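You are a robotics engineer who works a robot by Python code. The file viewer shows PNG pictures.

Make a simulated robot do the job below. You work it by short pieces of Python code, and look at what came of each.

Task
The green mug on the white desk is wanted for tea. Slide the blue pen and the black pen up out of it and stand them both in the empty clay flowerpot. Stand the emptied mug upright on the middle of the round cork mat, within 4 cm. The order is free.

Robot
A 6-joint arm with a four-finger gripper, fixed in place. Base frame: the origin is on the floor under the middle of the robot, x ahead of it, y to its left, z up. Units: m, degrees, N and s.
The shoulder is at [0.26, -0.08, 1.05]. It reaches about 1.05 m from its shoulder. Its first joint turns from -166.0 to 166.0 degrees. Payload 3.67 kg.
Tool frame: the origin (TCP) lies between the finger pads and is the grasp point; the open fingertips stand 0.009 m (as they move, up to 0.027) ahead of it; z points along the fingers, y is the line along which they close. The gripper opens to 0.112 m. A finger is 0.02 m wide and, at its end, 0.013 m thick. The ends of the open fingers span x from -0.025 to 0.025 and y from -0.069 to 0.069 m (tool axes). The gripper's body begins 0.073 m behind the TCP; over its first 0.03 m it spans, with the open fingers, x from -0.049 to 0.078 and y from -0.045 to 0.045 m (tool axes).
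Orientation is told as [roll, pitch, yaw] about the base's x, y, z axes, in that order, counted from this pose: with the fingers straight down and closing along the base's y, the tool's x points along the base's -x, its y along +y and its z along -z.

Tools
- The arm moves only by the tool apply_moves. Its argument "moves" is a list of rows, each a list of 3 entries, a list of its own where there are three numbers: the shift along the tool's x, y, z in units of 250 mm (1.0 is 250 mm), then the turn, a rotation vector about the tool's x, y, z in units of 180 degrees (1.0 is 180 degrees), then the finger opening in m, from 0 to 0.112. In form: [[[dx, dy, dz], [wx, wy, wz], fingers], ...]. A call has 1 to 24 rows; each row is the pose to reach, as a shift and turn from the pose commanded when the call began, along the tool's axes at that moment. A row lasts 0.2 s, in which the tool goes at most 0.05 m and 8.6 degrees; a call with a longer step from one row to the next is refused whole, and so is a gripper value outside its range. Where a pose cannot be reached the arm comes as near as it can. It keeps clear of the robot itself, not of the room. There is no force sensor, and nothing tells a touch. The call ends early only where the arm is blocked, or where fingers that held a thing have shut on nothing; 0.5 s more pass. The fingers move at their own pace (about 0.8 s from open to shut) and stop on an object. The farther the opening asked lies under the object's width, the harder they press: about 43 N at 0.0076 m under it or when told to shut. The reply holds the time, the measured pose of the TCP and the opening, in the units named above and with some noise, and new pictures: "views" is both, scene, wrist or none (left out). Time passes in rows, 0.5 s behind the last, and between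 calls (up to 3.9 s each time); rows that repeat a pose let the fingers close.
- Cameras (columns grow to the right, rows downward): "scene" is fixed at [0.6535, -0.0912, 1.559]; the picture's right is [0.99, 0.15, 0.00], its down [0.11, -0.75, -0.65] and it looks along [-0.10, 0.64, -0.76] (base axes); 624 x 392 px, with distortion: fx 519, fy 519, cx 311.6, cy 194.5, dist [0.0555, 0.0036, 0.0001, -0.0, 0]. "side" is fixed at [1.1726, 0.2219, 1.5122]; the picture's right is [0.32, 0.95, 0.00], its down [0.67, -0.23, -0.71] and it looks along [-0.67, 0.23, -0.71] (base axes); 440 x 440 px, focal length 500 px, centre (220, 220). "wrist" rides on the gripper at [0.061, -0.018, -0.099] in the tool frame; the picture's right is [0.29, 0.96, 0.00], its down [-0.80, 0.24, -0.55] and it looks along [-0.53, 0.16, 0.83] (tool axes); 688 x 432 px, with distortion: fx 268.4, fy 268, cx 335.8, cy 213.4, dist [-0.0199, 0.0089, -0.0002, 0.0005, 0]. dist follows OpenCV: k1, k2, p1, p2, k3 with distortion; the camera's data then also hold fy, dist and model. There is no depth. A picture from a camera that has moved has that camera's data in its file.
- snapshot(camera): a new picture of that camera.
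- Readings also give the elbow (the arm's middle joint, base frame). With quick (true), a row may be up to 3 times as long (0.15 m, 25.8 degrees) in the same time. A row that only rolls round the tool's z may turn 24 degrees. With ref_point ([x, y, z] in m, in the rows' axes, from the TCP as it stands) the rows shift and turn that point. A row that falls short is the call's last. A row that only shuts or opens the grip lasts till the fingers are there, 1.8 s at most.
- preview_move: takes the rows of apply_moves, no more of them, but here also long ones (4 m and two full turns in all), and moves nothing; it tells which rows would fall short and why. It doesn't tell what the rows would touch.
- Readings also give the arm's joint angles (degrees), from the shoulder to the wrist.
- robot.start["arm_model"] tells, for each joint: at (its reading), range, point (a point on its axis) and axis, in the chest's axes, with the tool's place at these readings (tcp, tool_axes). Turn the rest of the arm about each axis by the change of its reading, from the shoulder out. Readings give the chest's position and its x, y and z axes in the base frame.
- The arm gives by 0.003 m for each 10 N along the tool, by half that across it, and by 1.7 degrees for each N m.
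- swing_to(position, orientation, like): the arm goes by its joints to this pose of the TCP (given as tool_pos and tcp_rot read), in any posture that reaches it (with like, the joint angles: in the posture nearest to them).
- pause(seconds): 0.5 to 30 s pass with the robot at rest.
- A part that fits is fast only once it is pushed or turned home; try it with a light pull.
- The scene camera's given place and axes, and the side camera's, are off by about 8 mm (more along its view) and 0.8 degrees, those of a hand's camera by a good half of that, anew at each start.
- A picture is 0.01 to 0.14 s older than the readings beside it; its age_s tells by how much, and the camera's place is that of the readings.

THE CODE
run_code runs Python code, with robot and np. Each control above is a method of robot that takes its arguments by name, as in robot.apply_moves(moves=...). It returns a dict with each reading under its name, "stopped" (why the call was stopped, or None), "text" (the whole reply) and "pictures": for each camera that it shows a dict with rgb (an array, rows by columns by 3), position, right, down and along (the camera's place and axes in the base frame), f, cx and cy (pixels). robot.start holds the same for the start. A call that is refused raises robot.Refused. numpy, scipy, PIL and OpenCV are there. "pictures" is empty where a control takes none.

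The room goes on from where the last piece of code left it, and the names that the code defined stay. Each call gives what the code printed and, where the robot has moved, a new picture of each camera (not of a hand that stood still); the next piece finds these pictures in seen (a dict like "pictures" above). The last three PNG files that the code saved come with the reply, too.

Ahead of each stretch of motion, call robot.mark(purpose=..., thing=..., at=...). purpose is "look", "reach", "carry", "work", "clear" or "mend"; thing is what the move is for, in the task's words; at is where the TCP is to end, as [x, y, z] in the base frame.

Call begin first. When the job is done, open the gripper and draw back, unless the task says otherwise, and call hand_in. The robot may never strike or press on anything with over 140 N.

Request:
begin()

```text
The code runs in /workdir/runs/start0.
time_s: 0.0
tool_pos: [0.3354, 0.3661, 1.1147]
tcp_rot: [0.0, 0.1, 0.1]
grip_width: 0.1118
joint angles: [-89.4, 6.1, 0.0, 107.6, 0.0, 66.2, 89.3]
elbow: [0.2615, 0.0051, 1.4668]
chest position: [0.2603, 0.0002, 1.0479]
chest axes: [[1.0, 0.0002, -0.0011], [-0.0002, 1.0, -0.0006], [0.0011, 0.0006, 1.0]]
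at 0 s; pictures: scene, wrist, side
```

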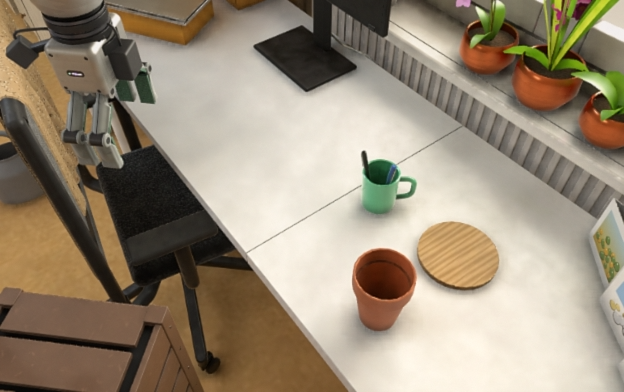

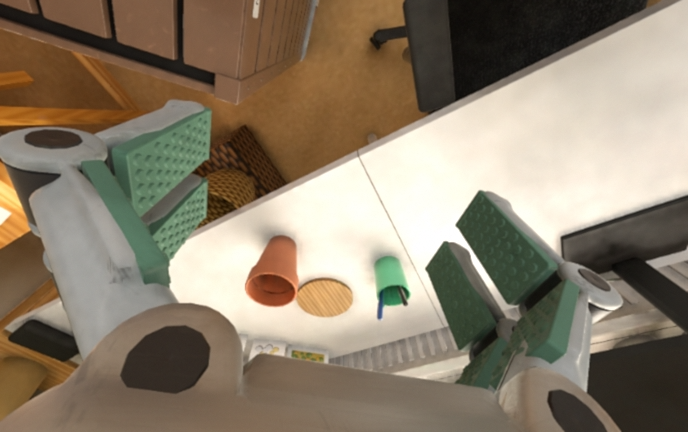

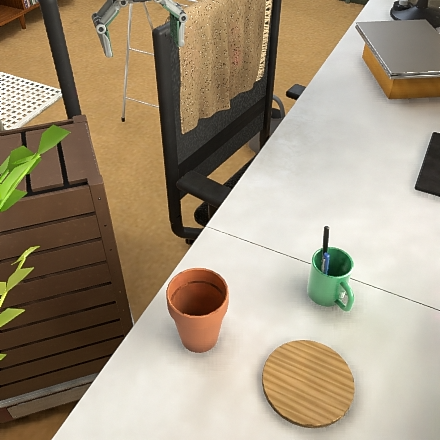

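```python
import cv2, json
from PIL import Image
S=robot.start
print(S.keys())
print(S['text'])
print(S['arm_model'])
for k,p in S['pictures'].items():
    print(k,{a:(b if a!='rgb' else b.shape) for a,b in p.items()})
def crop(p,box,sc,name):
    im=Image.fromarray(p['rgb']).crop(box)
    im=im.resize((im.width*sc,im.height*sc),Image.BICUBIC)
    im.save(name)
P0=S['pictures']
crop(P0['scene'],(330,130,510,340),5,'a.png')
crop(P0['side'],(150,210,370,440),5,'b.png')
crop(P0['wrist'],(230,220,430,340),6,'c.png')
```

```text
dict_keys(['stopped', 'text', 'time_s', 'tool_pos', 'tcp_rot', 'grip_width', 'joint angles', 'elbow', 'chest position', 'chest axes', 'pictures', 'arm_model'])
time_s: 0.0
tool_pos: [0.3354, 0.3661, 1.1147]
tcp_rot: [0.0, 0.1, 0.1]
grip_width: 0.1118
joint angles: [-89.4, 6.1, 0.0, 107.6, 0.0, 66.2, 89.3]
elbow: [0.2615, 0.0051, 1.4668]
chest position: [0.2603, 0.0002, 1.0479]
chest axes: [[1.0, 0.0002, -0.0011], [-0.0002, 1.0, -0.0006], [0.0011, 0.0006, 1.0]]
{'at': [-89.4, 6.14, 0.0, 107.62, 0.01, 66.22, 89.35], 'range': [[-164.0, 164.0], [-84.0, 118.0], [0.0, 0.0], [2.0, 147.0], [-164.0, 164.0], [-115.0, 115.0], [-172.0, 172.0]], 'point': [[-0.001, -0.0806, -0.149], [-0.0011, -0.0806, 0.001], [-0.0011, -0.0671, 0.1275], [-0.0007, 0.0043, 0.4183], [0.0007, 0.1306, 0.4066], [0.0722, 0.3639, 0.3037], [0.0723, 0.3639, 0.2337]], 'axis': [[0.0011, 0.0006, -1.0], [-0.9999, 0.0105, -0.0011], [0.0, 0.0, 0.0], [-0.9999, 0.0105, -0.0011], [0.01, 0.9154, -0.4024], [-0.9999, 0.0106, -0.0008], [0.0009, 0.001, -1.0]], 'slides': [False, False, False, False, False, False, False], 'tcp': [0.0724, 0.3641, 0.0672], 'tool_axes': [[-1.0, -0.0008, -0.0009], [-0.0008, 1.0, 0.001], [0.0009, 0.001, -1.0]]}
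scene {'position': array([ 0.6535, -0.0912,  1.559 ]), 'right': array([0.9885, 0.1513, 0.    ]), 'down': array([ 0.1147, -0.7496, -0.6519]), 'along': array([-0.0986,  0.6444, -0.7583]), 'f': 519.0, 'cx': 311.6, 'cy': 194.5, 'fy': 519.0, 'dist': array([ 0.0555,  0.0036,  0.0001, -0.    ,  0.    ]), 'model': 'radial', 'age_s': 0.064, 'rgb': (392, 624, 3)}
wrist {'position': array([0.2736, 0.3477, 1.2131]), 'right': array([-2.879e-01,  9.576e-01, -4.000e-04]), 'down': array([0.7974, 0.24  , 0.5537]), 'along': array([ 0.5304,  0.1591, -0.8327]), 'f': 268.4, 'cx': 335.8, 'cy': 213.4, 'fy': 268.0, 'dist': array([-0.0199,  0.0089, -0.0002,  0.0005,  0.    ]), 'model': 'radial', 'age_s': 0.041, 'rgb': (432, 688, 3)}
side {'position': array([1.1726, 0.2219, 1.5122]), 'right': array([0.3191, 0.9477, 0.    ]), 'down': array([ 0.6695, -0.2255, -0.7077]), 'along': array([-0.6707,  0.2259, -0.7065]), 'f': 499.7, 'cx': 220.0, 'cy': 220.0, 'age_s': 0.06, 'rgb': (440, 440, 3)}
at 0 s; pictures: a.png, b.png, c.png
```

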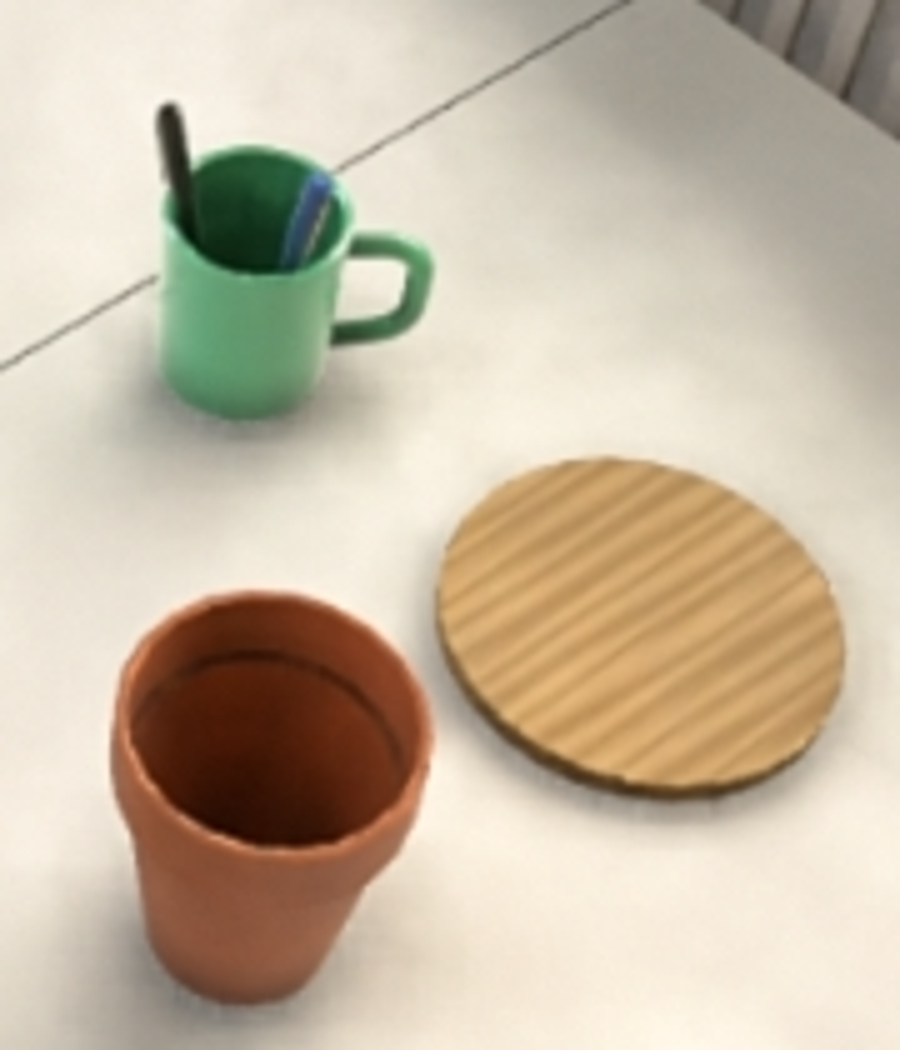

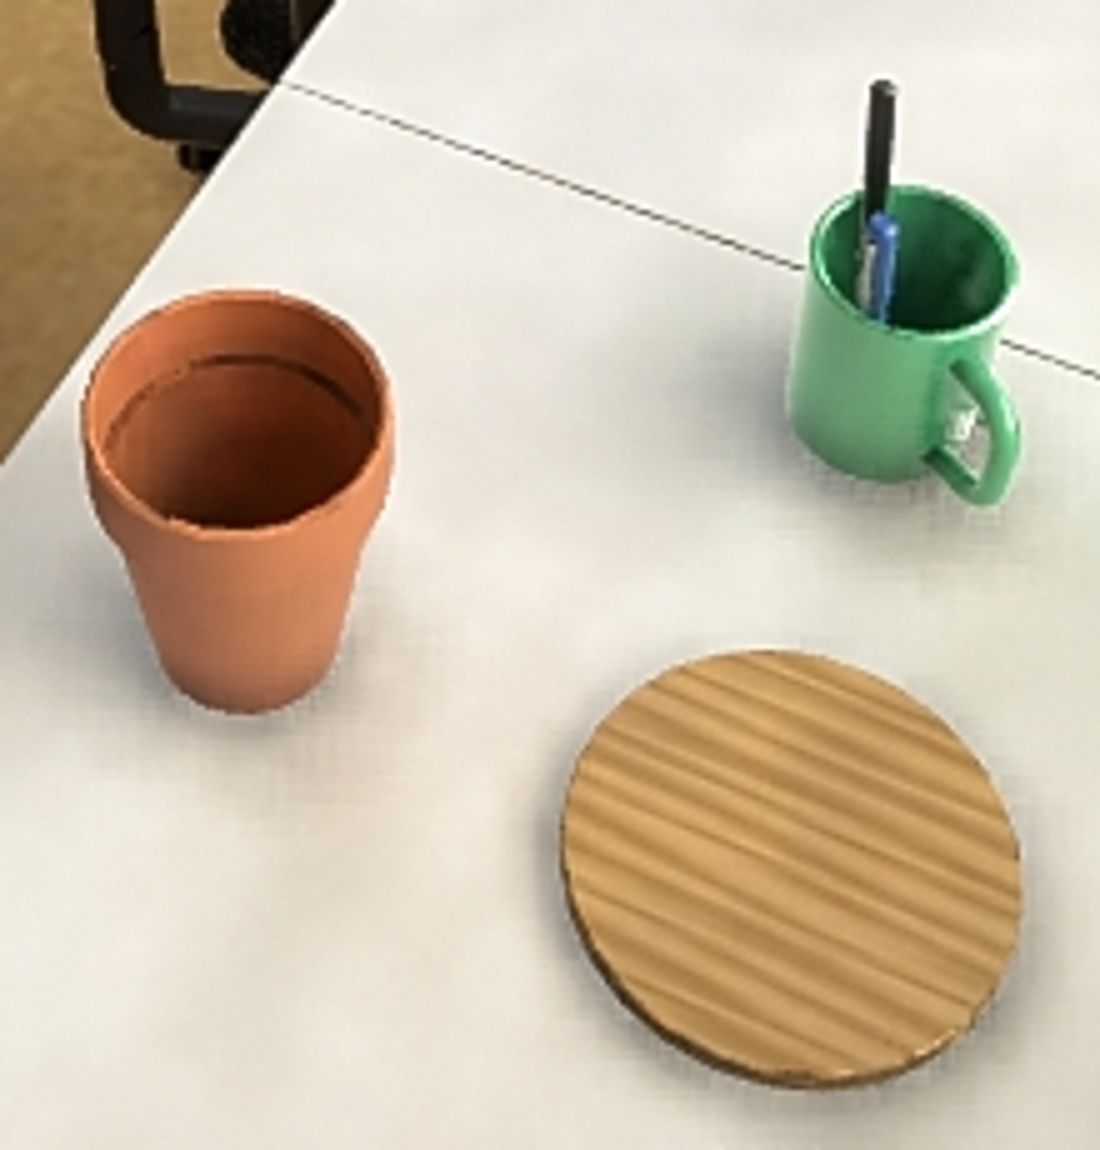

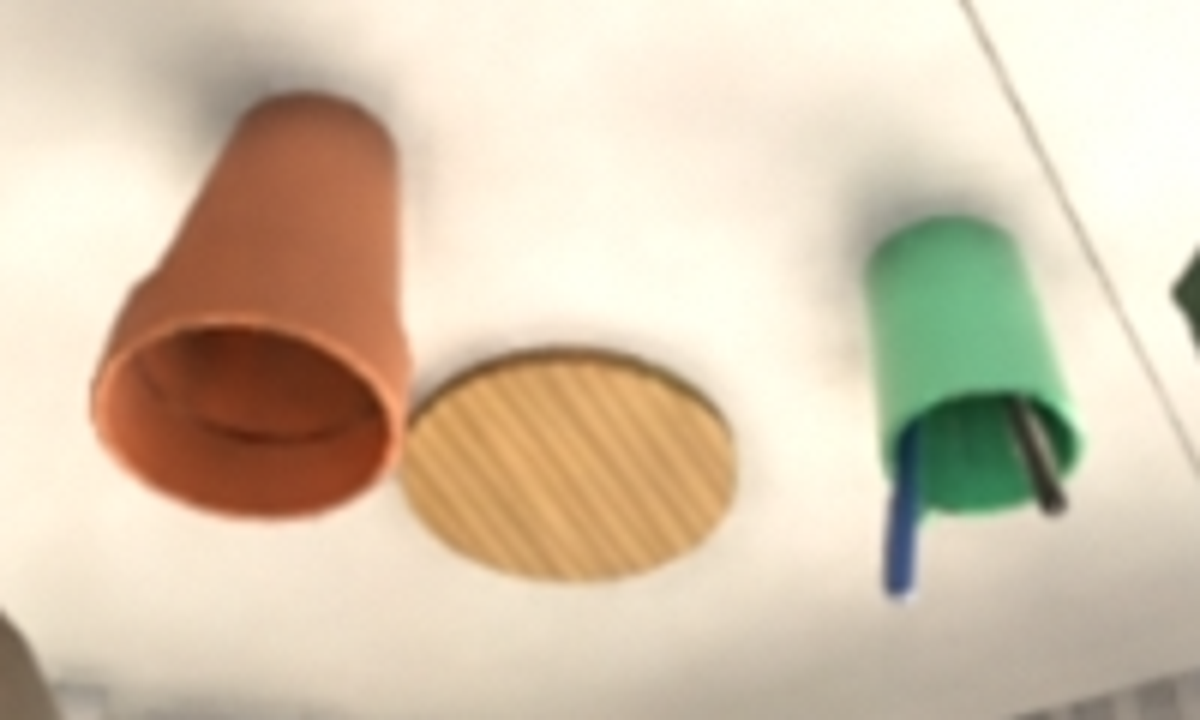

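```python
from scipy.spatial.transform import Rotation as Rot
from scipy.optimize import least_squares
def Rcam(p):
    M=np.array([p['right'],p['down'],p['along']],float)
    u,_,v=np.linalg.svd(M); return u@v
def Kd(p):
    K=np.array([[p['f'],0,p['cx']],[0,p.get('fy',p['f']),p['cy']],[0,0,1.]])
    return K,np.array(p.get('dist',np.zeros(5)),float)
def proj(p,X):
    X=np.atleast_2d(np.array(X,float)); K,d=Kd(p)
    Xc=(X-p['position'])@Rcam(p).T
    uv,_=cv2.projectPoints(Xc,np.zeros(3),np.zeros(3),K,d)
    return uv.reshape(-1,2)
def ray(p,uv):
    K,d=Kd(p)
    n=cv2.undistortPoints(np.array(uv,float).reshape(-1,1,2),K,d).reshape(-1,2)
    r=np.c_[n,np.ones(len(n))]@Rcam(p)
    r/=np.linalg.norm(r,axis=1)[:,None]
    return r if len(r)>1 else r[0]
def tri(obs):
    A=np.zeros((3,3));b=np.zeros(3)
    for p,uv in obs:
        r=ray(p,uv);M=np.eye(3)-np.outer(r,r);A+=M;b+=M@p['position']
    X=np.linalg.solve(A,b)
    return X,[np.round(proj(p,X)[0]-uv,1) for p,uv in obs]
def onz(p,uv,z):
    r=ray(p,uv); return p['position']+r*(z-p['position'][2])/r[2]
a=lambda x,y:(330+x/5-.5,130+y/5-.5)
b=lambda x,y:(150+x/5-.5,210+y/5-.5)
c=lambda x,y:(230+x/6-.5,220+y/6-.5)
sc,sd,wr=P0['scene'],P0['side'],P0['wrist']
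pts={'black top':[a(168,108),b(883,86),c(1054,506)],
'blue top':[a(320,182),b(883,220),c(897,590)],
'mug rim':[a(257,209),b(914,259),c(983,452)],
'pot rim':[a(274,722),b(238,413),c(248,415)],
'mat':[a(642,622),b(793,863),c(570,470)],
'seam':[(247,252),(205.5,226),(357.5,151.5)]}
for k,v in pts.items():
    print(k,*tri(list(zip([sc,sd,wr],v))))
    print('   ',*tri(list(zip([sc,sd],v))))
```

```text
black top [0.645749   0.59882608 0.88168597] [array([0.9, 1.9]), array([ 0.8, -1.9]), array([ 0.2, -0.1])]
    [0.6449836  0.6000952  0.88025102] [array([0.5, 1.9]), array([ 1.1, -1.8])]
blue top [0.70270552 0.56898272 0.88133479] [array([0.7, 2.2]), array([ 0.5, -1.6]), array([0.7, 0.4])]
    [0.70230475 0.57047988 0.88069451] [array([0.5, 1.8]), array([ 1.1, -1.7])]
mug rim [0.68375692 0.60082584 0.82998968] [array([0.9, 2.3]), array([ 1. , -2.2]), array([ 0.3, -0. ])]
    [0.68321123 0.60195724 0.82880919] [array([0.6, 2.3]), array([ 1.4, -2.1])]
pot rim [0.69952035 0.34605785 0.86644688] [array([-0.3,  4.2]), array([ 2.1, -2.1]), array([0.4, 1.2])]
    [0.70143308 0.34534798 0.87074787] [array([1.2, 3.3]), array([ 2. , -2.7])]
mat [0.84258065 0.48908128 0.74365768] [array([0.9, 4. ]), array([ 1.5, -2.9]), array([0.7, 0.7])]
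    [0.8430362  0.48981372 0.74517102] [array([1.3, 3.2]), array([ 2.2, -3.2])]
seam [0.4406848  0.44011201 0.733331  ] [array([-3.7,  3.2]), array([ 2.2, -0.5]), array([-0. ,  3.2])]
    [0.45189248 0.43402699 0.74903005] [array([0.5, 1.9]), array([ 1. , -1.5])]
at 0 s; pictures: none, as the robot has not moved
```

```python
def avg(cam,n=6):
    ps=[robot.snapshot(camera=cam)['pictures'][cam] for i in range(n)]
    p=dict(ps[-1]); p['rgb']=np.mean([q['rgb'].astype(float) for q in ps],0).round().astype(np.uint8)
    for k in ['position','right','down','along']:
        p[k]=np.mean([q[k] for q in ps],0)
    return p
A0={k:avg(k) for k in ['scene','side','wrist']}
crop(A0['wrist'],(0,0,688,432),2,'a.png')
crop(A0['scene'],(0,0,180,190),6,'b.png')
crop(A0['side'],(70,0,210,80),7,'c.png')
r=robot.snapshot(camera='wrist');print(r['text'])
```

```text
taken
at 0 s; pictures: a.png, b.png, c.png
```

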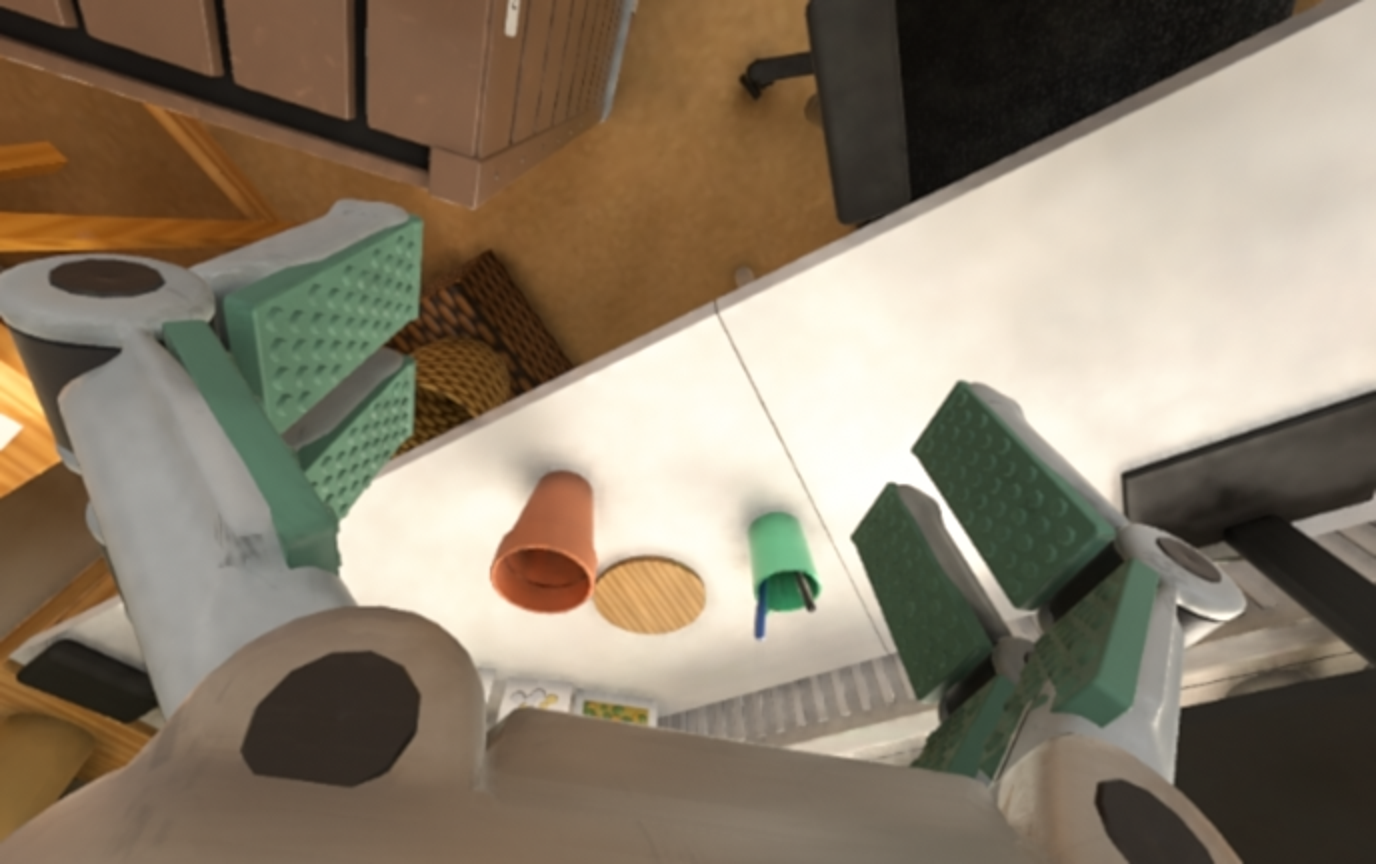

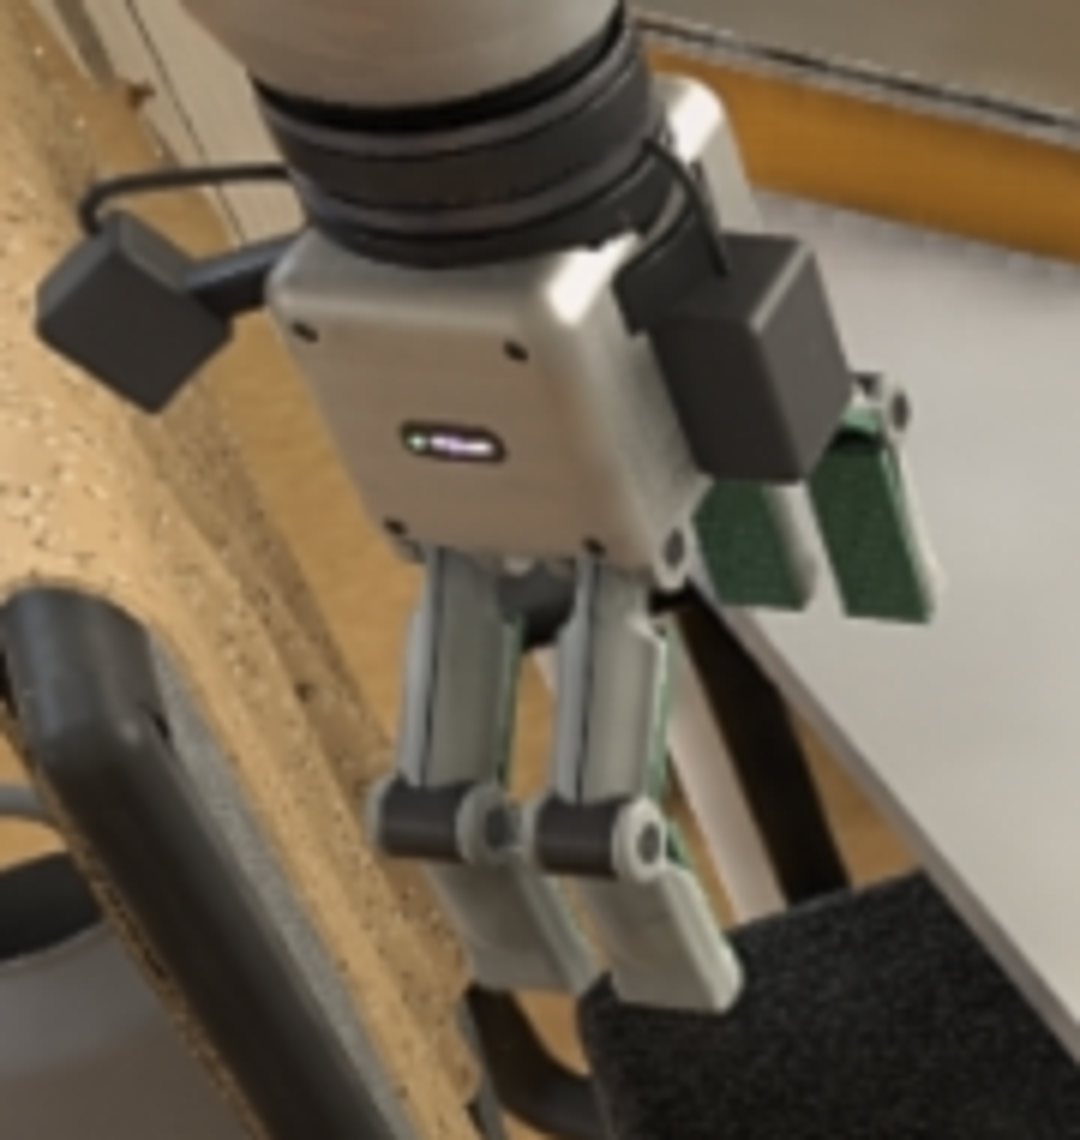

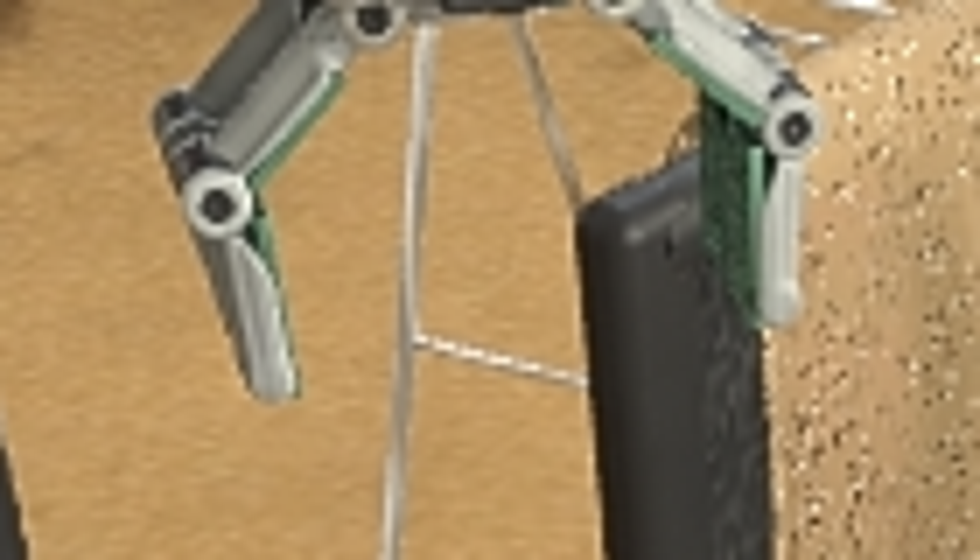

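```python
R0=np.diag([-1.,1,-1])
def Rtool(rpy): return Rot.from_euler('xyz',rpy,degrees=True).as_matrix()@R0
def rpyof(R): return Rot.from_matrix(R@R0.T).as_euler('xyz',degrees=True)
T0=np.array(S['tool_pos']);RT0=Rtool(S['tcp_rot'])
sc,sd,wr=A0['scene'],A0['side'],A0['wrist']
print('cam in tool',RT0.T@(wr['position']-T0),Rcam(wr)@RT0)
for y in(-.056,.056):
    for x in(.025,.005,-.005,-.025):
        X=T0+RT0@[x,y,.009]
        print(x,y,'wrist2x',(proj(wr,X)[0]+.5)*2,'scene6x',(proj(sc,X)[0]+.5)*6,'side7x',(proj(sd,X)[0]+.5-[70,0])*7)
crop(sc,(350,140,430,220),12,'a.png')
crop(sd,(290,220,380,320),11,'b.png')
crop(wr,(360,250,430,330),13,'c.png')
```

```text
cam in tool [ 0.06200367 -0.01829211 -0.09829193] [[ 2.86252062e-01  9.58153913e-01  9.14440997e-04]
 [-7.96826687e-01  2.38584733e-01 -5.55107698e-01]
 [-5.32096785e-01  1.58172072e-01  8.31777980e-01]]
0.025 -0.056 wrist2x [431.12739537 225.63952047] scene6x [494.82609366 949.08375755] side7x [296.47579868 320.86122002]
0.005 -0.056 wrist2x [426.52280056 319.16365361] scene6x [590.67329324 960.08205368] side7x [310.59703822 355.88473672]
-0.005 -0.056 wrist2x [424.59507702 359.74111487] scene6x [638.66343574 965.58662342] side7x [317.82145743 373.80275067]
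-0.025 -0.056 wrist2x [421.32882133 430.95453449] scene6x [734.79524311 976.60867532] side7x [332.61076036 410.48319908]
0.025 0.056 wrist2x [941.51393969 373.15302552] scene6x [711.49609297 599.21139798] side7x [725.04185159 257.50300853]
0.005 0.056 wrist2x [896.68238777 442.38590748] scene6x [797.55694387 608.48258647] side7x [745.15389365 290.58922736]
-0.005 0.056 wrist2x [876.80779577 473.0026892 ] scene6x [840.65762173 613.11198732] side7x [755.43654402 307.50516356]
-0.025 0.056 wrist2x [841.27409725 527.6100325 ] scene6x [927.01318751 622.35959176] side7x [776.47238807 342.11112436]
at 0 s; pictures: a.png, b.png, c.png
```

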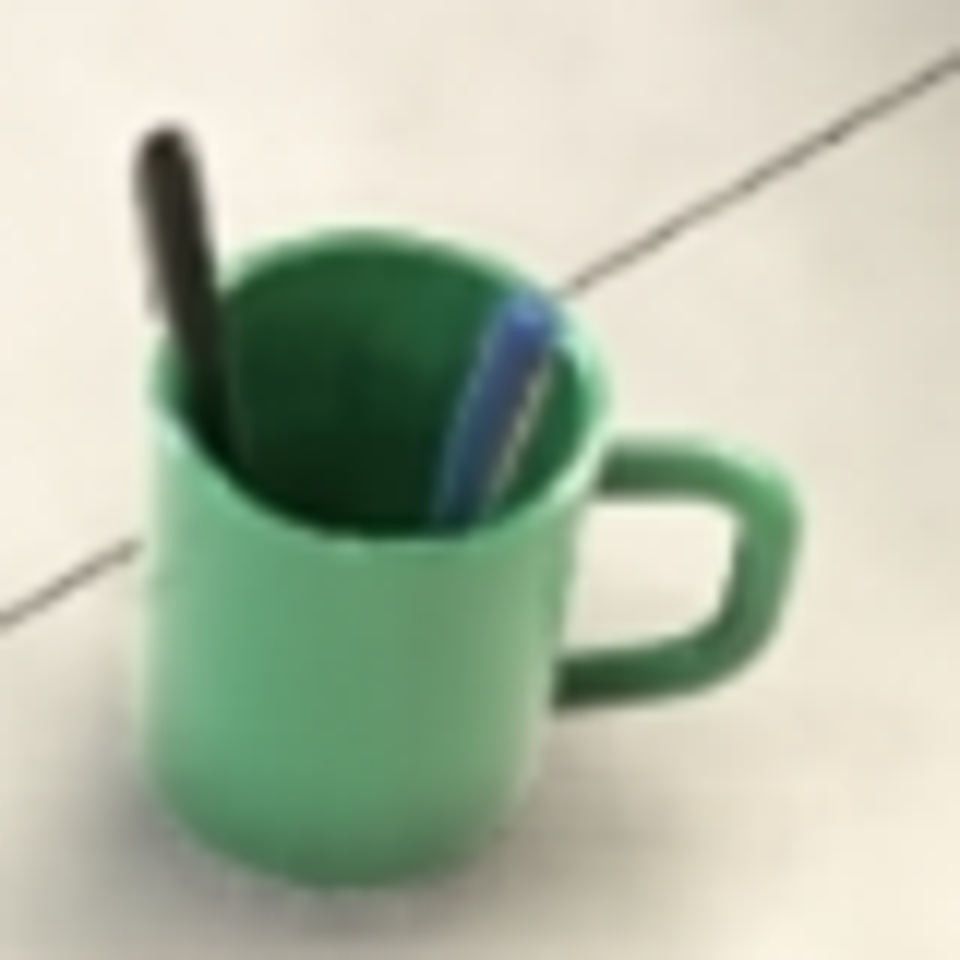

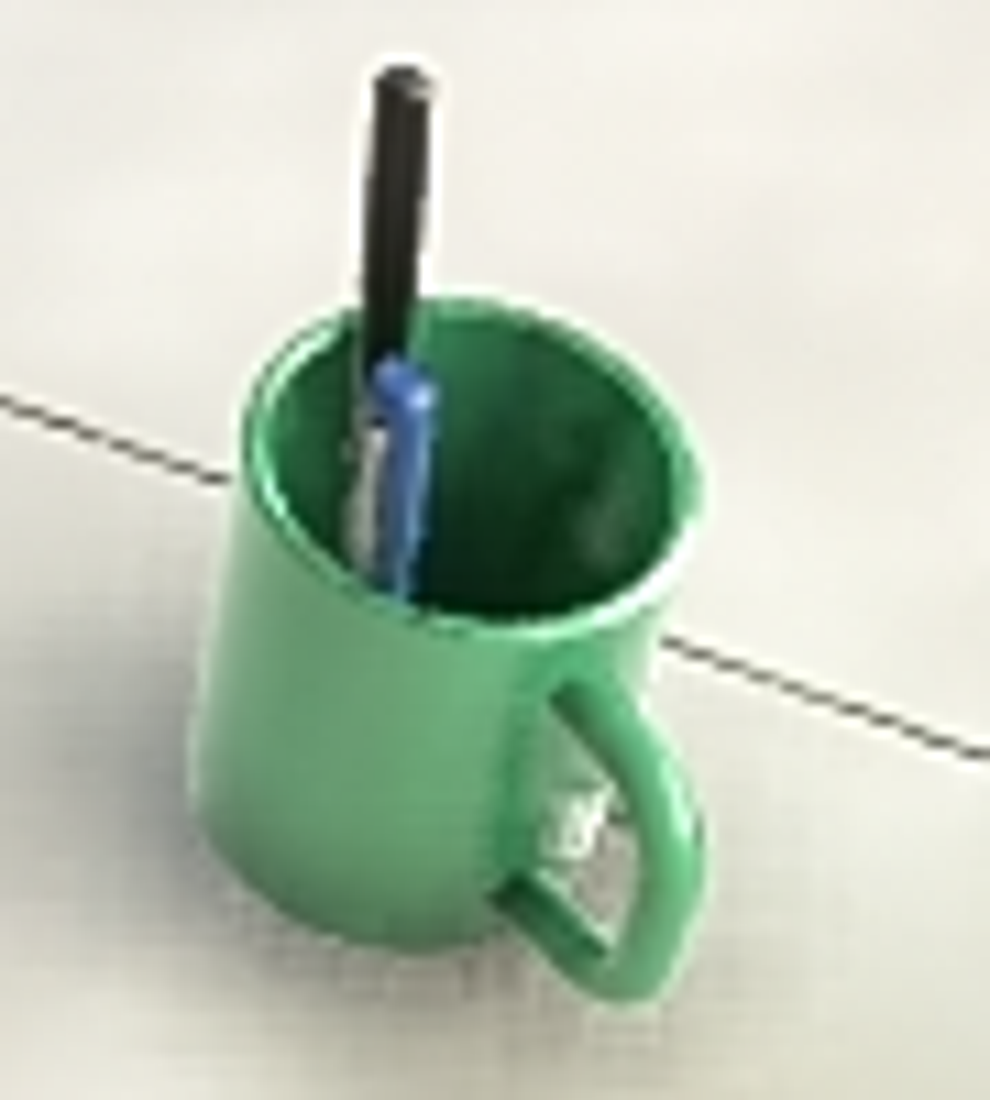

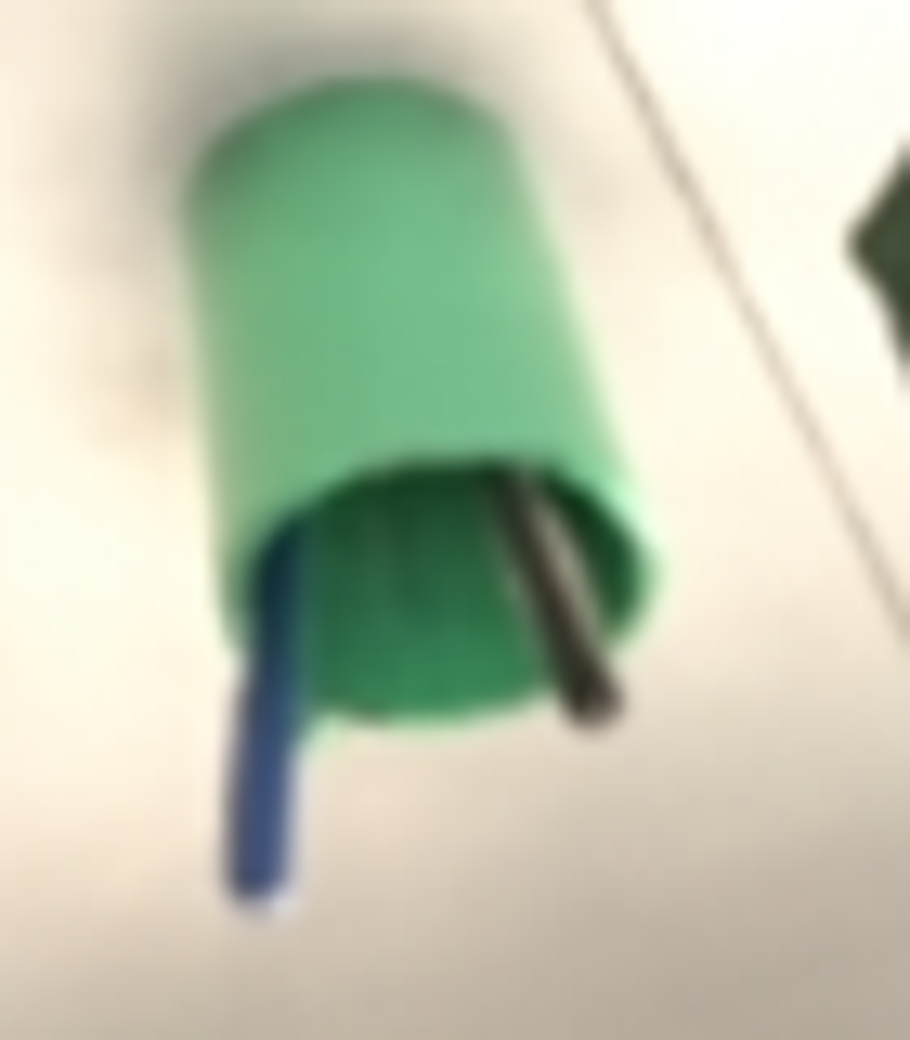

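```python
from scipy.spatial import ConvexHull
def outline(p,box,kind):
    x0,y0,x1,y1=box; s=6
    im=cv2.resize(p['rgb'][y0:y1,x0:x1],None,fx=s,fy=s,interpolation=cv2.INTER_CUBIC).astype(float)
    r,g,b_=im[...,0],im[...,1],im[...,2]
    if kind=='g': m=(g-r)>17
    else: m=((r-b_)/(r+1)>0.33)
    m=cv2.morphologyEx(m.astype(np.uint8),cv2.MORPH_CLOSE,np.ones((5,5)))
    cs,_=cv2.findContours(m,cv2.RETR_EXTERNAL,cv2.CHAIN_APPROX_NONE)
    cc=max(cs,key=cv2.contourArea)[:,0,:].astype(float)
    cc=cc[(cc[:,0]>2)&(cc[:,1]>2)&(cc[:,0]<m.shape[1]-3)&(cc[:,1]<m.shape[0]-3)]
    cc=cc[::max(1,len(cc)//50)]
    return (cc+.5)/s-.5+[x0,y0]
OUT={('scene','mug'):outline(sc,(355,155,402,218),'g'),('scene','pot'):outline(sc,(348,243,417,335),'o'),('scene','mat'):outline(sc,(417,217,503,294),'o'),
('side','mug'):outline(sd,(300,242,360,315),'g'),('side','pot'):outline(sd,(172,264,234,357),'o'),('side','mat'):outline(sd,(257,335,360,432),'o'),
('wrist','mug'):outline(wr,(370,252,415,310),'g'),('wrist','pot'):outline(wr,(240,230,297,311),'o'),('wrist','mat'):outline(wr,(299,273,358,322),'o')}
th=np.linspace(0,2*np.pi,72,endpoint=False)
def circ(x,y,z,r): return np.c_[x+r*np.cos(th),y+r*np.sin(th),np.full(len(th),z)]
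def sdist(p,circs,q):
    uv=proj(p,np.vstack(circs)); E=ConvexHull(uv).equations
    return (q@E[:,:2].T+E[:,2]).max(1)
def adj(p,d):
    q=dict(p); Rc=Rcam(p)
    q['position']=p['position']+d[:3]@Rc
    Rn=Rot.from_rotvec(d[3:]).as_matrix()@Rc
    q['right'],q['down'],q['along']=Rn
    return q
a2=lambda x,y:(350+x/12-.5,140+y/12-.5)
b2=lambda x,y:(290+x/11-.5,220+y/11-.5)
c2=lambda x,y:(360+x/13-.5,250+y/13-.5)
PT={'black':{'scene':a2(163,146),'side':b2(404,84),'wrist':c2(594,708)},'blue':{'scene':a2(529,315),'side':b2(405,381),'wrist':c2(254,888)}}
w2=lambda x,y:(x/2-.5,y/2-.5)
FING={'wrist':[((.025,-.056),w2(421,218)),((.005,-.056),w2(418,318)),((-.005,-.056),w2(413,360)),((-.025,-.056),w2(412,435)),((.025,.056),w2(962,381)),((.005,.056),w2(912,449)),((-.005,.056),w2(890,484)),((-.025,.056),w2(851,538))],
'scene':[((.025,.056),(720/6-.5,601/6-.5)),((.005,.056),(803/6-.5,611/6-.5)),((-.005,.056),(845/6-.5,615/6-.5)),((-.025,.056),(930/6-.5,624/6-.5))],
'side':[((-.025,-.056),(70+299/7-.5,396/7-.5)),((-.025,.056),(70+757/7-.5,326/7-.5))]}
RIM={('scene','mug'):[a2(*q) for q in[(165,410),(230,495),(330,542),(430,547),(540,505),(595,410),(360,238)]],
('side','mug'):[b2(*q) for q in[(255,440),(295,535),(440,618),(530,630),(640,592),(688,500),(480,305)]],
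('wrist','mug'):[c2(*q) for q in[(440,447),(330,475),(570,462),(645,560)]],
('scene','pot'):[a(*q) for q in[(122,720),(160,805),(280,852),(390,815),(426,730),(265,596)]],
('side','pot'):[b(*q) for q in[(88,420),(130,500),(235,535),(345,495),(386,410),(240,295)]],
('wrist','pot'):[c(*q) for q in[(98,400),(140,342),(230,318),(340,352),(398,430)]]}
def unpack(v):
    return dict(cam={'scene':v[0:6],'side':v[6:12],'wrist':v[12:18]},zt=v[18],mug=v[19:24],pot=v[24:32],mat=v[32:36],black=v[36:39],blue=v[39:42],fg=v[42:44])
v0=np.r_[np.zeros(18),.735,.684,.601,.83,.036,.034,.70,.346,.866,.048,.03,.835,.046,.042,.843,.489,.075,.008,.646,.599,.882,.703,.569,.881,0,0]
def shapes(u):
    m,po,ma,zt=u['mug'],u['pot'],u['mat'],u['zt']
    return {'mug':[[circ(m[0],m[1],m[2],m[3]),circ(m[0],m[1],zt+.001,m[4])]],
    'pot':[[circ(po[0],po[1],po[2],po[3]),circ(po[0],po[1],po[5],po[6])],[circ(po[0],po[1],po[5],po[7]),circ(po[0],po[1],zt,po[4])]],
    'mat':[[circ(ma[0],ma[1],zt,ma[2]),circ(ma[0],ma[1],zt+ma[3],ma[2])]]}
def res0(v):
    u=unpack(v); C={k:adj(A0[k],u['cam'][k]) for k in A0}; sh=shapes(u); r=[]
    for (k,o),q in OUT.items():
        d=np.min([sdist(C[k],s,q) for s in sh[o]],0)
        r+=list(np.tanh(d/1.)*1./1.0)
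    for (k,o),q in RIM.items():
        m=u[o]; r+=list(sdist(C[k],[circ(m[0],m[1],m[2],m[3]-.002)],np.array(q))/.5)
    for o in PT:
        for k,q in PT[o].items(): r+=list((proj(C[k],u[o])[0]-q)/.5)
    for k in FING:
        for (x,y),q in FING[k]:
            r+=list((proj(C[k],T0+RT0@[x,y+np.sign(y)*u['fg'][0],.009+u['fg'][1]])[0]-q)/(1.5 if k=='wrist' else .8))
    for k,s in(('scene',1),('side',1),('wrist',.55)):
        r+=list(u['cam'][k]/(s*np.array([.005,.005,.008,.009,.009,.009])))
    r+=list(u['fg']/.001)+list((v[18:36]-v0[18:36])/.02)
    return np.array(r)
fit=least_squares(res0,v0,x_scale=.01,diff_step=None)
np.set_printoptions(precision=4,suppress=True)
U=unpack(fit.x);print(fit.cost,U)
print(np.sqrt(np.diag(np.linalg.inv(fit.jac.T@fit.jac))))
def overlay(p,box,s,curves,name,dots=()):
    im=np.array(Image.fromarray(p['rgb']).crop(box).resize(((box[2]-box[0])*s,(box[3]-box[1])*s),Image.BICUBIC))
    for cv in curves:
        uv=(proj(p,cv)+.5-box[:2])*s
        if len(uv)==1: cv2.circle(im,tuple(uv[0].round().astype(int).tolist()),4,(255,0,0),1)
        else: cv2.polylines(im,[uv.round().astype(np.int32)],True,(255,0,255),1)
    Image.fromarray(im).save(name)
cur=[c_ for o in shapes(U).values() for s in o for c_ in s]+[U['black'],U['blue']]
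overlay(adj(sc,U['cam']['scene']),(330,130,510,340),5,cur,'a.png')
overlay(adj(sd,U['cam']['side']),(150,210,370,440),5,cur,'b.png')
overlay(adj(wr,U['cam']['wrist']),(230,220,430,340),6,cur,'c.png')
```

```text
41.063095229441004 {'cam': {'scene': array([ 0.0005,  0.0033, -0.0087,  0.0002,  0.0003, -0.0127]), 'side': array([ 0.0004,  0.0013,  0.0115, -0.0022, -0.0052,  0.0001]), 'wrist': array([-0.0015, -0.0013,  0.0048,  0.0023, -0.0041,  0.0059])}, 'zt': np.float64(0.7377068581522033), 'mug': array([0.6845, 0.6021, 0.8265, 0.0366, 0.0329]), 'pot': array([0.6996, 0.3476, 0.8655, 0.049 , 0.0323, 0.8361, 0.0486, 0.0445]), 'mat': array([0.8406, 0.489 , 0.0737, 0.0091]), 'black': array([0.6468, 0.6005, 0.878 ]), 'blue': array([0.7039, 0.5709, 0.8777]), 'fg': array([ 0.0007, -0.0004])}
[0.0025 0.0023 0.0039 0.0028 0.0029 0.003  0.0033 0.0033 0.0049 0.0035
 0.0035 0.0029 0.0005 0.0007 0.0012 0.0029 0.0028 0.0026 0.0029 0.0022
 0.0019 0.0024 0.0003 0.0005 0.0021 0.0013 0.0021 0.0003 0.0005 0.0038
 0.0007 0.001  0.003  0.0019 0.0006 0.0012 0.002  0.0019 0.0023 0.0023
 0.0018 0.0023 0.0005 0.0009]
at 0 s; pictures: a.png, b.png, c.png
```

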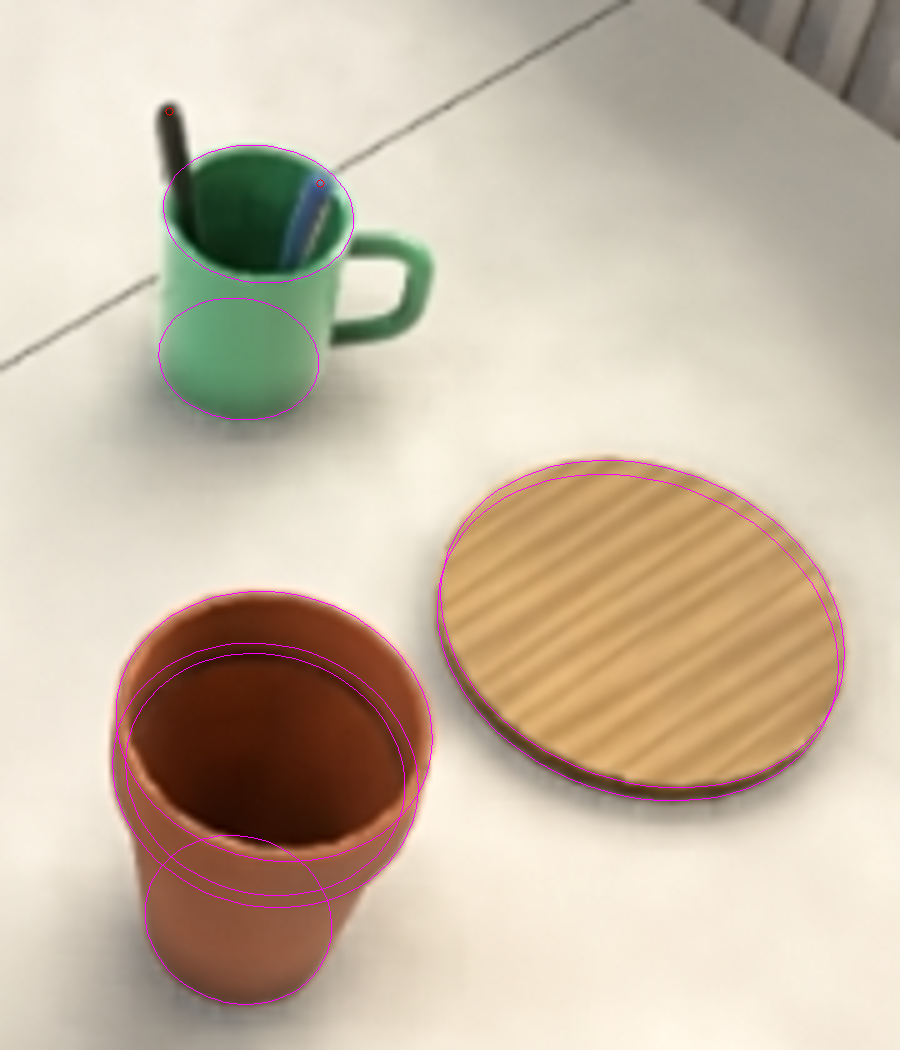

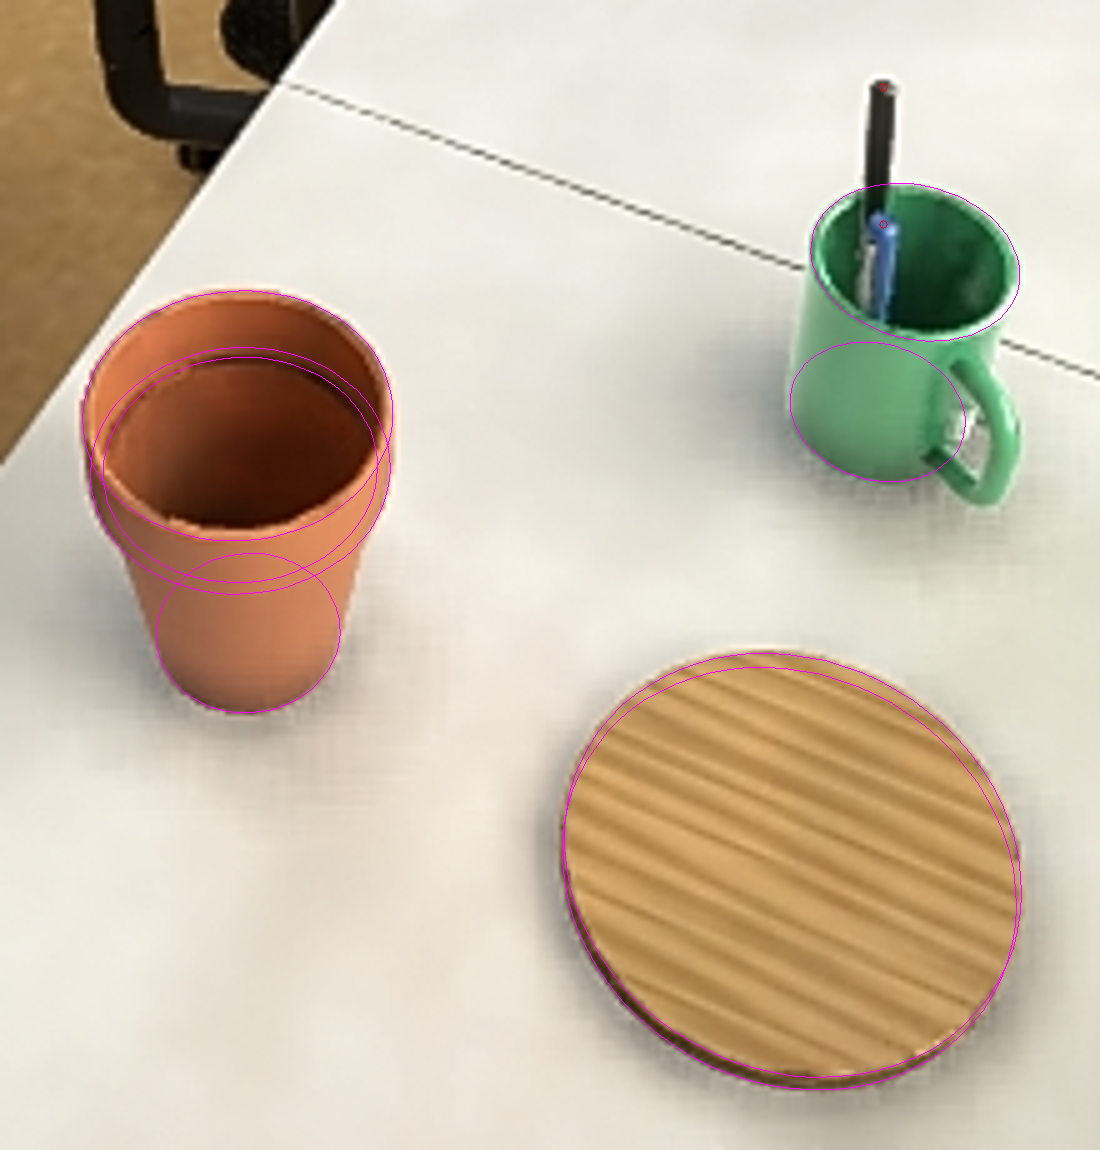

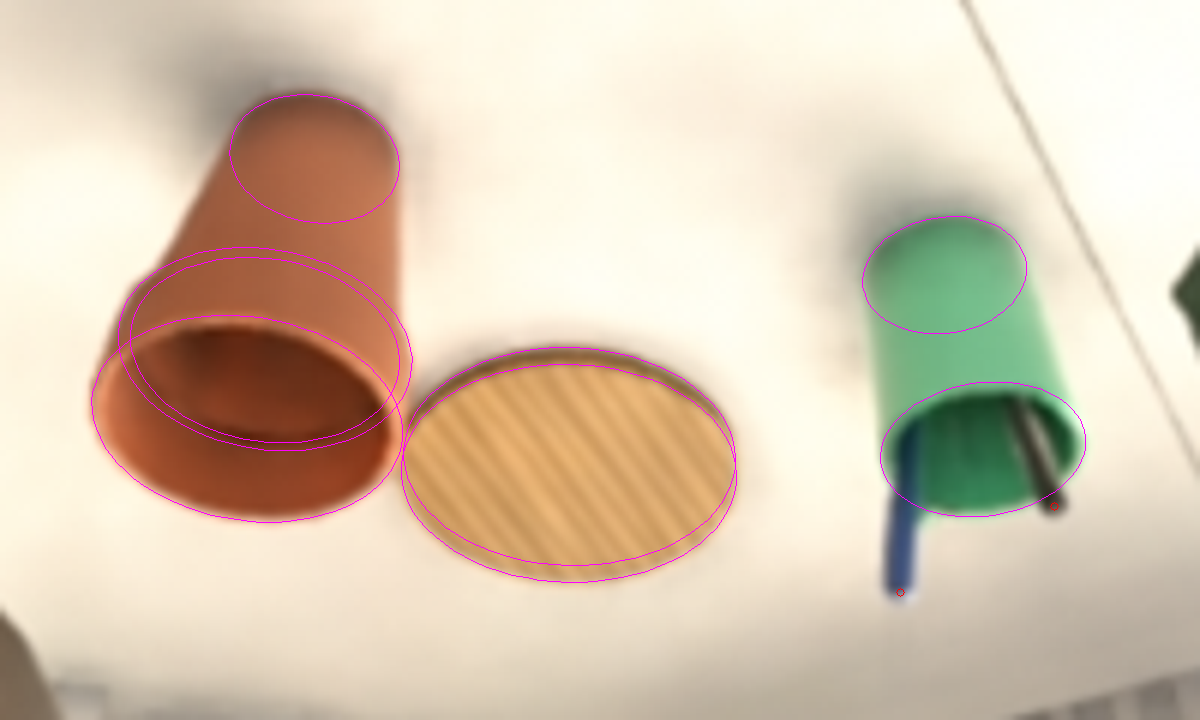

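```python
C0={k:adj(A0[k],U['cam'][k]) for k in A0}
LN={'black':{'scene':[a2(163,146),a2(213,420)],'side':[b2(404,84),b2(388,340)],'wrist':[c2(594,708),c2(507,480)]},
'blue':{'scene':[a2(529,315),a2(456,520)],'side':[b2(405,381),b2(390,590)],'wrist':[c2(254,888),c2(283,540)]}}
PD={}
for o in LN:
    N=[]
    for k,(u,v) in LN[o].items():
        n=np.cross(ray(C0[k],u),ray(C0[k],v));N.append(n/np.linalg.norm(n))
    _,s,vt=np.linalg.svd(np.array(N));d=vt[-1]*np.sign(vt[-1][2]);PD[o]=d
    t=U[o]
    print(o,d,s,np.degrees(np.arccos(d[2])),np.degrees(np.arctan2(d[1],d[0])),'at rim',t-d*(t[2]-.8265)/d[2]-np.r_[U['mug'][:2],0],'bottom',t-d*(t[2]-.744)/d[2]-np.r_[U['mug'][:2],0])
print('handle',tri([(C0['scene'],a2(770,510)),(C0['side'],b2(680,820))]),tri([(C0['scene'],a2(700,665)),(C0['side'],b2(625,975))]))
for n,uv in {'mon base':[(254,46),(307,90),(356,66)],'back edge':[(463,127),(598,219)],'frame':[(590,232),(604,290),(622,345)]}.items():
    print(n,[onz(C0['scene'],q,.74) for q in uv])
print('chair top',tri([(C0['scene'],(8,100)),(C0['side'],(158,30))]))
```

```text
black [-0.1873 -0.0206  0.9821] [1.2968 1.1482 0.0086] 10.863170186006775 -173.7234444996411 at rim [-0.0278 -0.0005  0.8265] bottom [-0.0121  0.0012  0.744 ]
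blue [ 0.0936 -0.1768  0.9798] [1.3054 1.1384 0.0052] 11.536386062045754 -62.10743361457248 at rim [ 0.0145 -0.022   0.8265] bottom [ 0.0066 -0.0071  0.744 ]
handle (array([0.7488, 0.6062, 0.8065]), [array([-0.4, -1.4]), array([-1. ,  1.4])]) (array([0.7441, 0.61  , 0.7597]), [array([-0.1, -0.5]), array([-0.3,  0.5])])
mon base [array([0.3137, 1.1137, 0.74  ]), array([0.487 , 0.9428, 0.74  ]), array([0.6006, 1.059 , 0.74  ])]
back edge [array([0.8683, 0.8532, 0.74  ]), array([1.1151, 0.6132, 0.74  ])]
frame [array([1.0938, 0.5782, 0.74  ]), array([1.0916, 0.4496, 0.74  ]), array([1.0966, 0.3476, 0.74  ])]
chair top (array([0.1138, 0.4487, 1.0427]), [array([ 4.1, 10.2]), array([ 2.4, -7.1])])
at 0 s; pictures: none, as the robot has not moved
```

```python
from scipy.spatial.transform import Slerp
from scipy.ndimage import gaussian_filter1d
print(A0['wrist']['position'],P0['wrist']['position'],A0['wrist']['along'],P0['wrist']['along'])
CMD=[T0.copy(),RT0.copy(),.112]
def Raxis(d,yaw=0):
    z=-np.array(d,float);z/=np.linalg.norm(z)
    x=-np.array([np.cos(np.radians(yaw)),np.sin(np.radians(yaw)),0]);x-=z*(x@z);x/=np.linalg.norm(x)
    return np.c_[x,np.cross(z,x),z]
def path(wps,step=.04,ang=7,blend=.015,first=.015,last=.008,acc=.015,start=None):
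    """wps: (pos,R,grip); rounded corners, eased ends; returns absolute poses"""
    W=[tuple(start or CMD)]+list(wps)
    Pp=np.array([w[0] for w in W],float);Rs=Rot.from_matrix([w[1] for w in W]);G=np.array([w[2] for w in W])
    L=[max(np.linalg.norm(Pp[i+1]-Pp[i]),np.degrees((Rs[i].inv()*Rs[i+1]).magnitude())/ang*step,1e-4) for i in range(len(W)-1)]
    s=np.r_[0,np.cumsum(L)];tot=s[-1]
    n=1
    while True:
        i=np.arange(n);v=np.minimum(step,np.minimum(first+acc*i,last+acc*i[::-1]))
        if v.sum()>=tot:break
        n+=1
    ss=np.minimum(np.cumsum(v)*tot/v.sum(),tot)
    f=lambda t:np.array([np.interp(t,s,Pp[:,k]) for k in range(3)]).T
    sl=Slerp(s,Rs);out=[]
    for t in ss:
        h=min(2*blend,t,tot-t);tt=np.clip(np.linspace(t-h,t+h,21),0,tot)
        out.append((f(tt).mean(0),sl(tt).mean().as_matrix(),float(np.interp(t,s,G))))
    return out
def rows(poses):
    p,R,_=CMD
    return [[(R.T@(q-p)/.25).tolist(),(Rot.from_matrix(R.T@Q).as_rotvec()/np.pi).tolist(),float(g)] for q,Q,g in poses]
def go(poses):
    r=robot.apply_moves(moves=rows(poses))
    CMD[:]=[np.array(poses[-1][0]),poses[-1][1],poses[-1][2]]
    print(r['text']);print('stopped',r['stopped'],'cmd',CMD[0],rpyof(CMD[1]))
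    return r
Rb=Raxis(PD['blue'],0)
gb=U['blue']-Rb@[.015,0,.004]
pre=gb+PD['blue']*.055
ps=path([(pre+PD['blue']*.04+[-.03,-.015,0],Rb,.044),(pre,Rb,.044)],step=.045)
print(len(ps),pre,rpyof(Rb))
print(robot.preview_move(moves=rows(ps+[(gb,Rb,.044),(gb+PD['blue']*.12,Rb,.044)]))['text'])
```

```text
[0.2736 0.3477 1.2131] [0.2736 0.3477 1.2131] [ 0.5304  0.1591 -0.8327] [ 0.5304  0.1591 -0.8327]
14 [0.7243 0.5607 0.9342] [10.2703  5.2828  0.9558]
every row is in reach
at 0 s; pictures: scene, wrist, side
```

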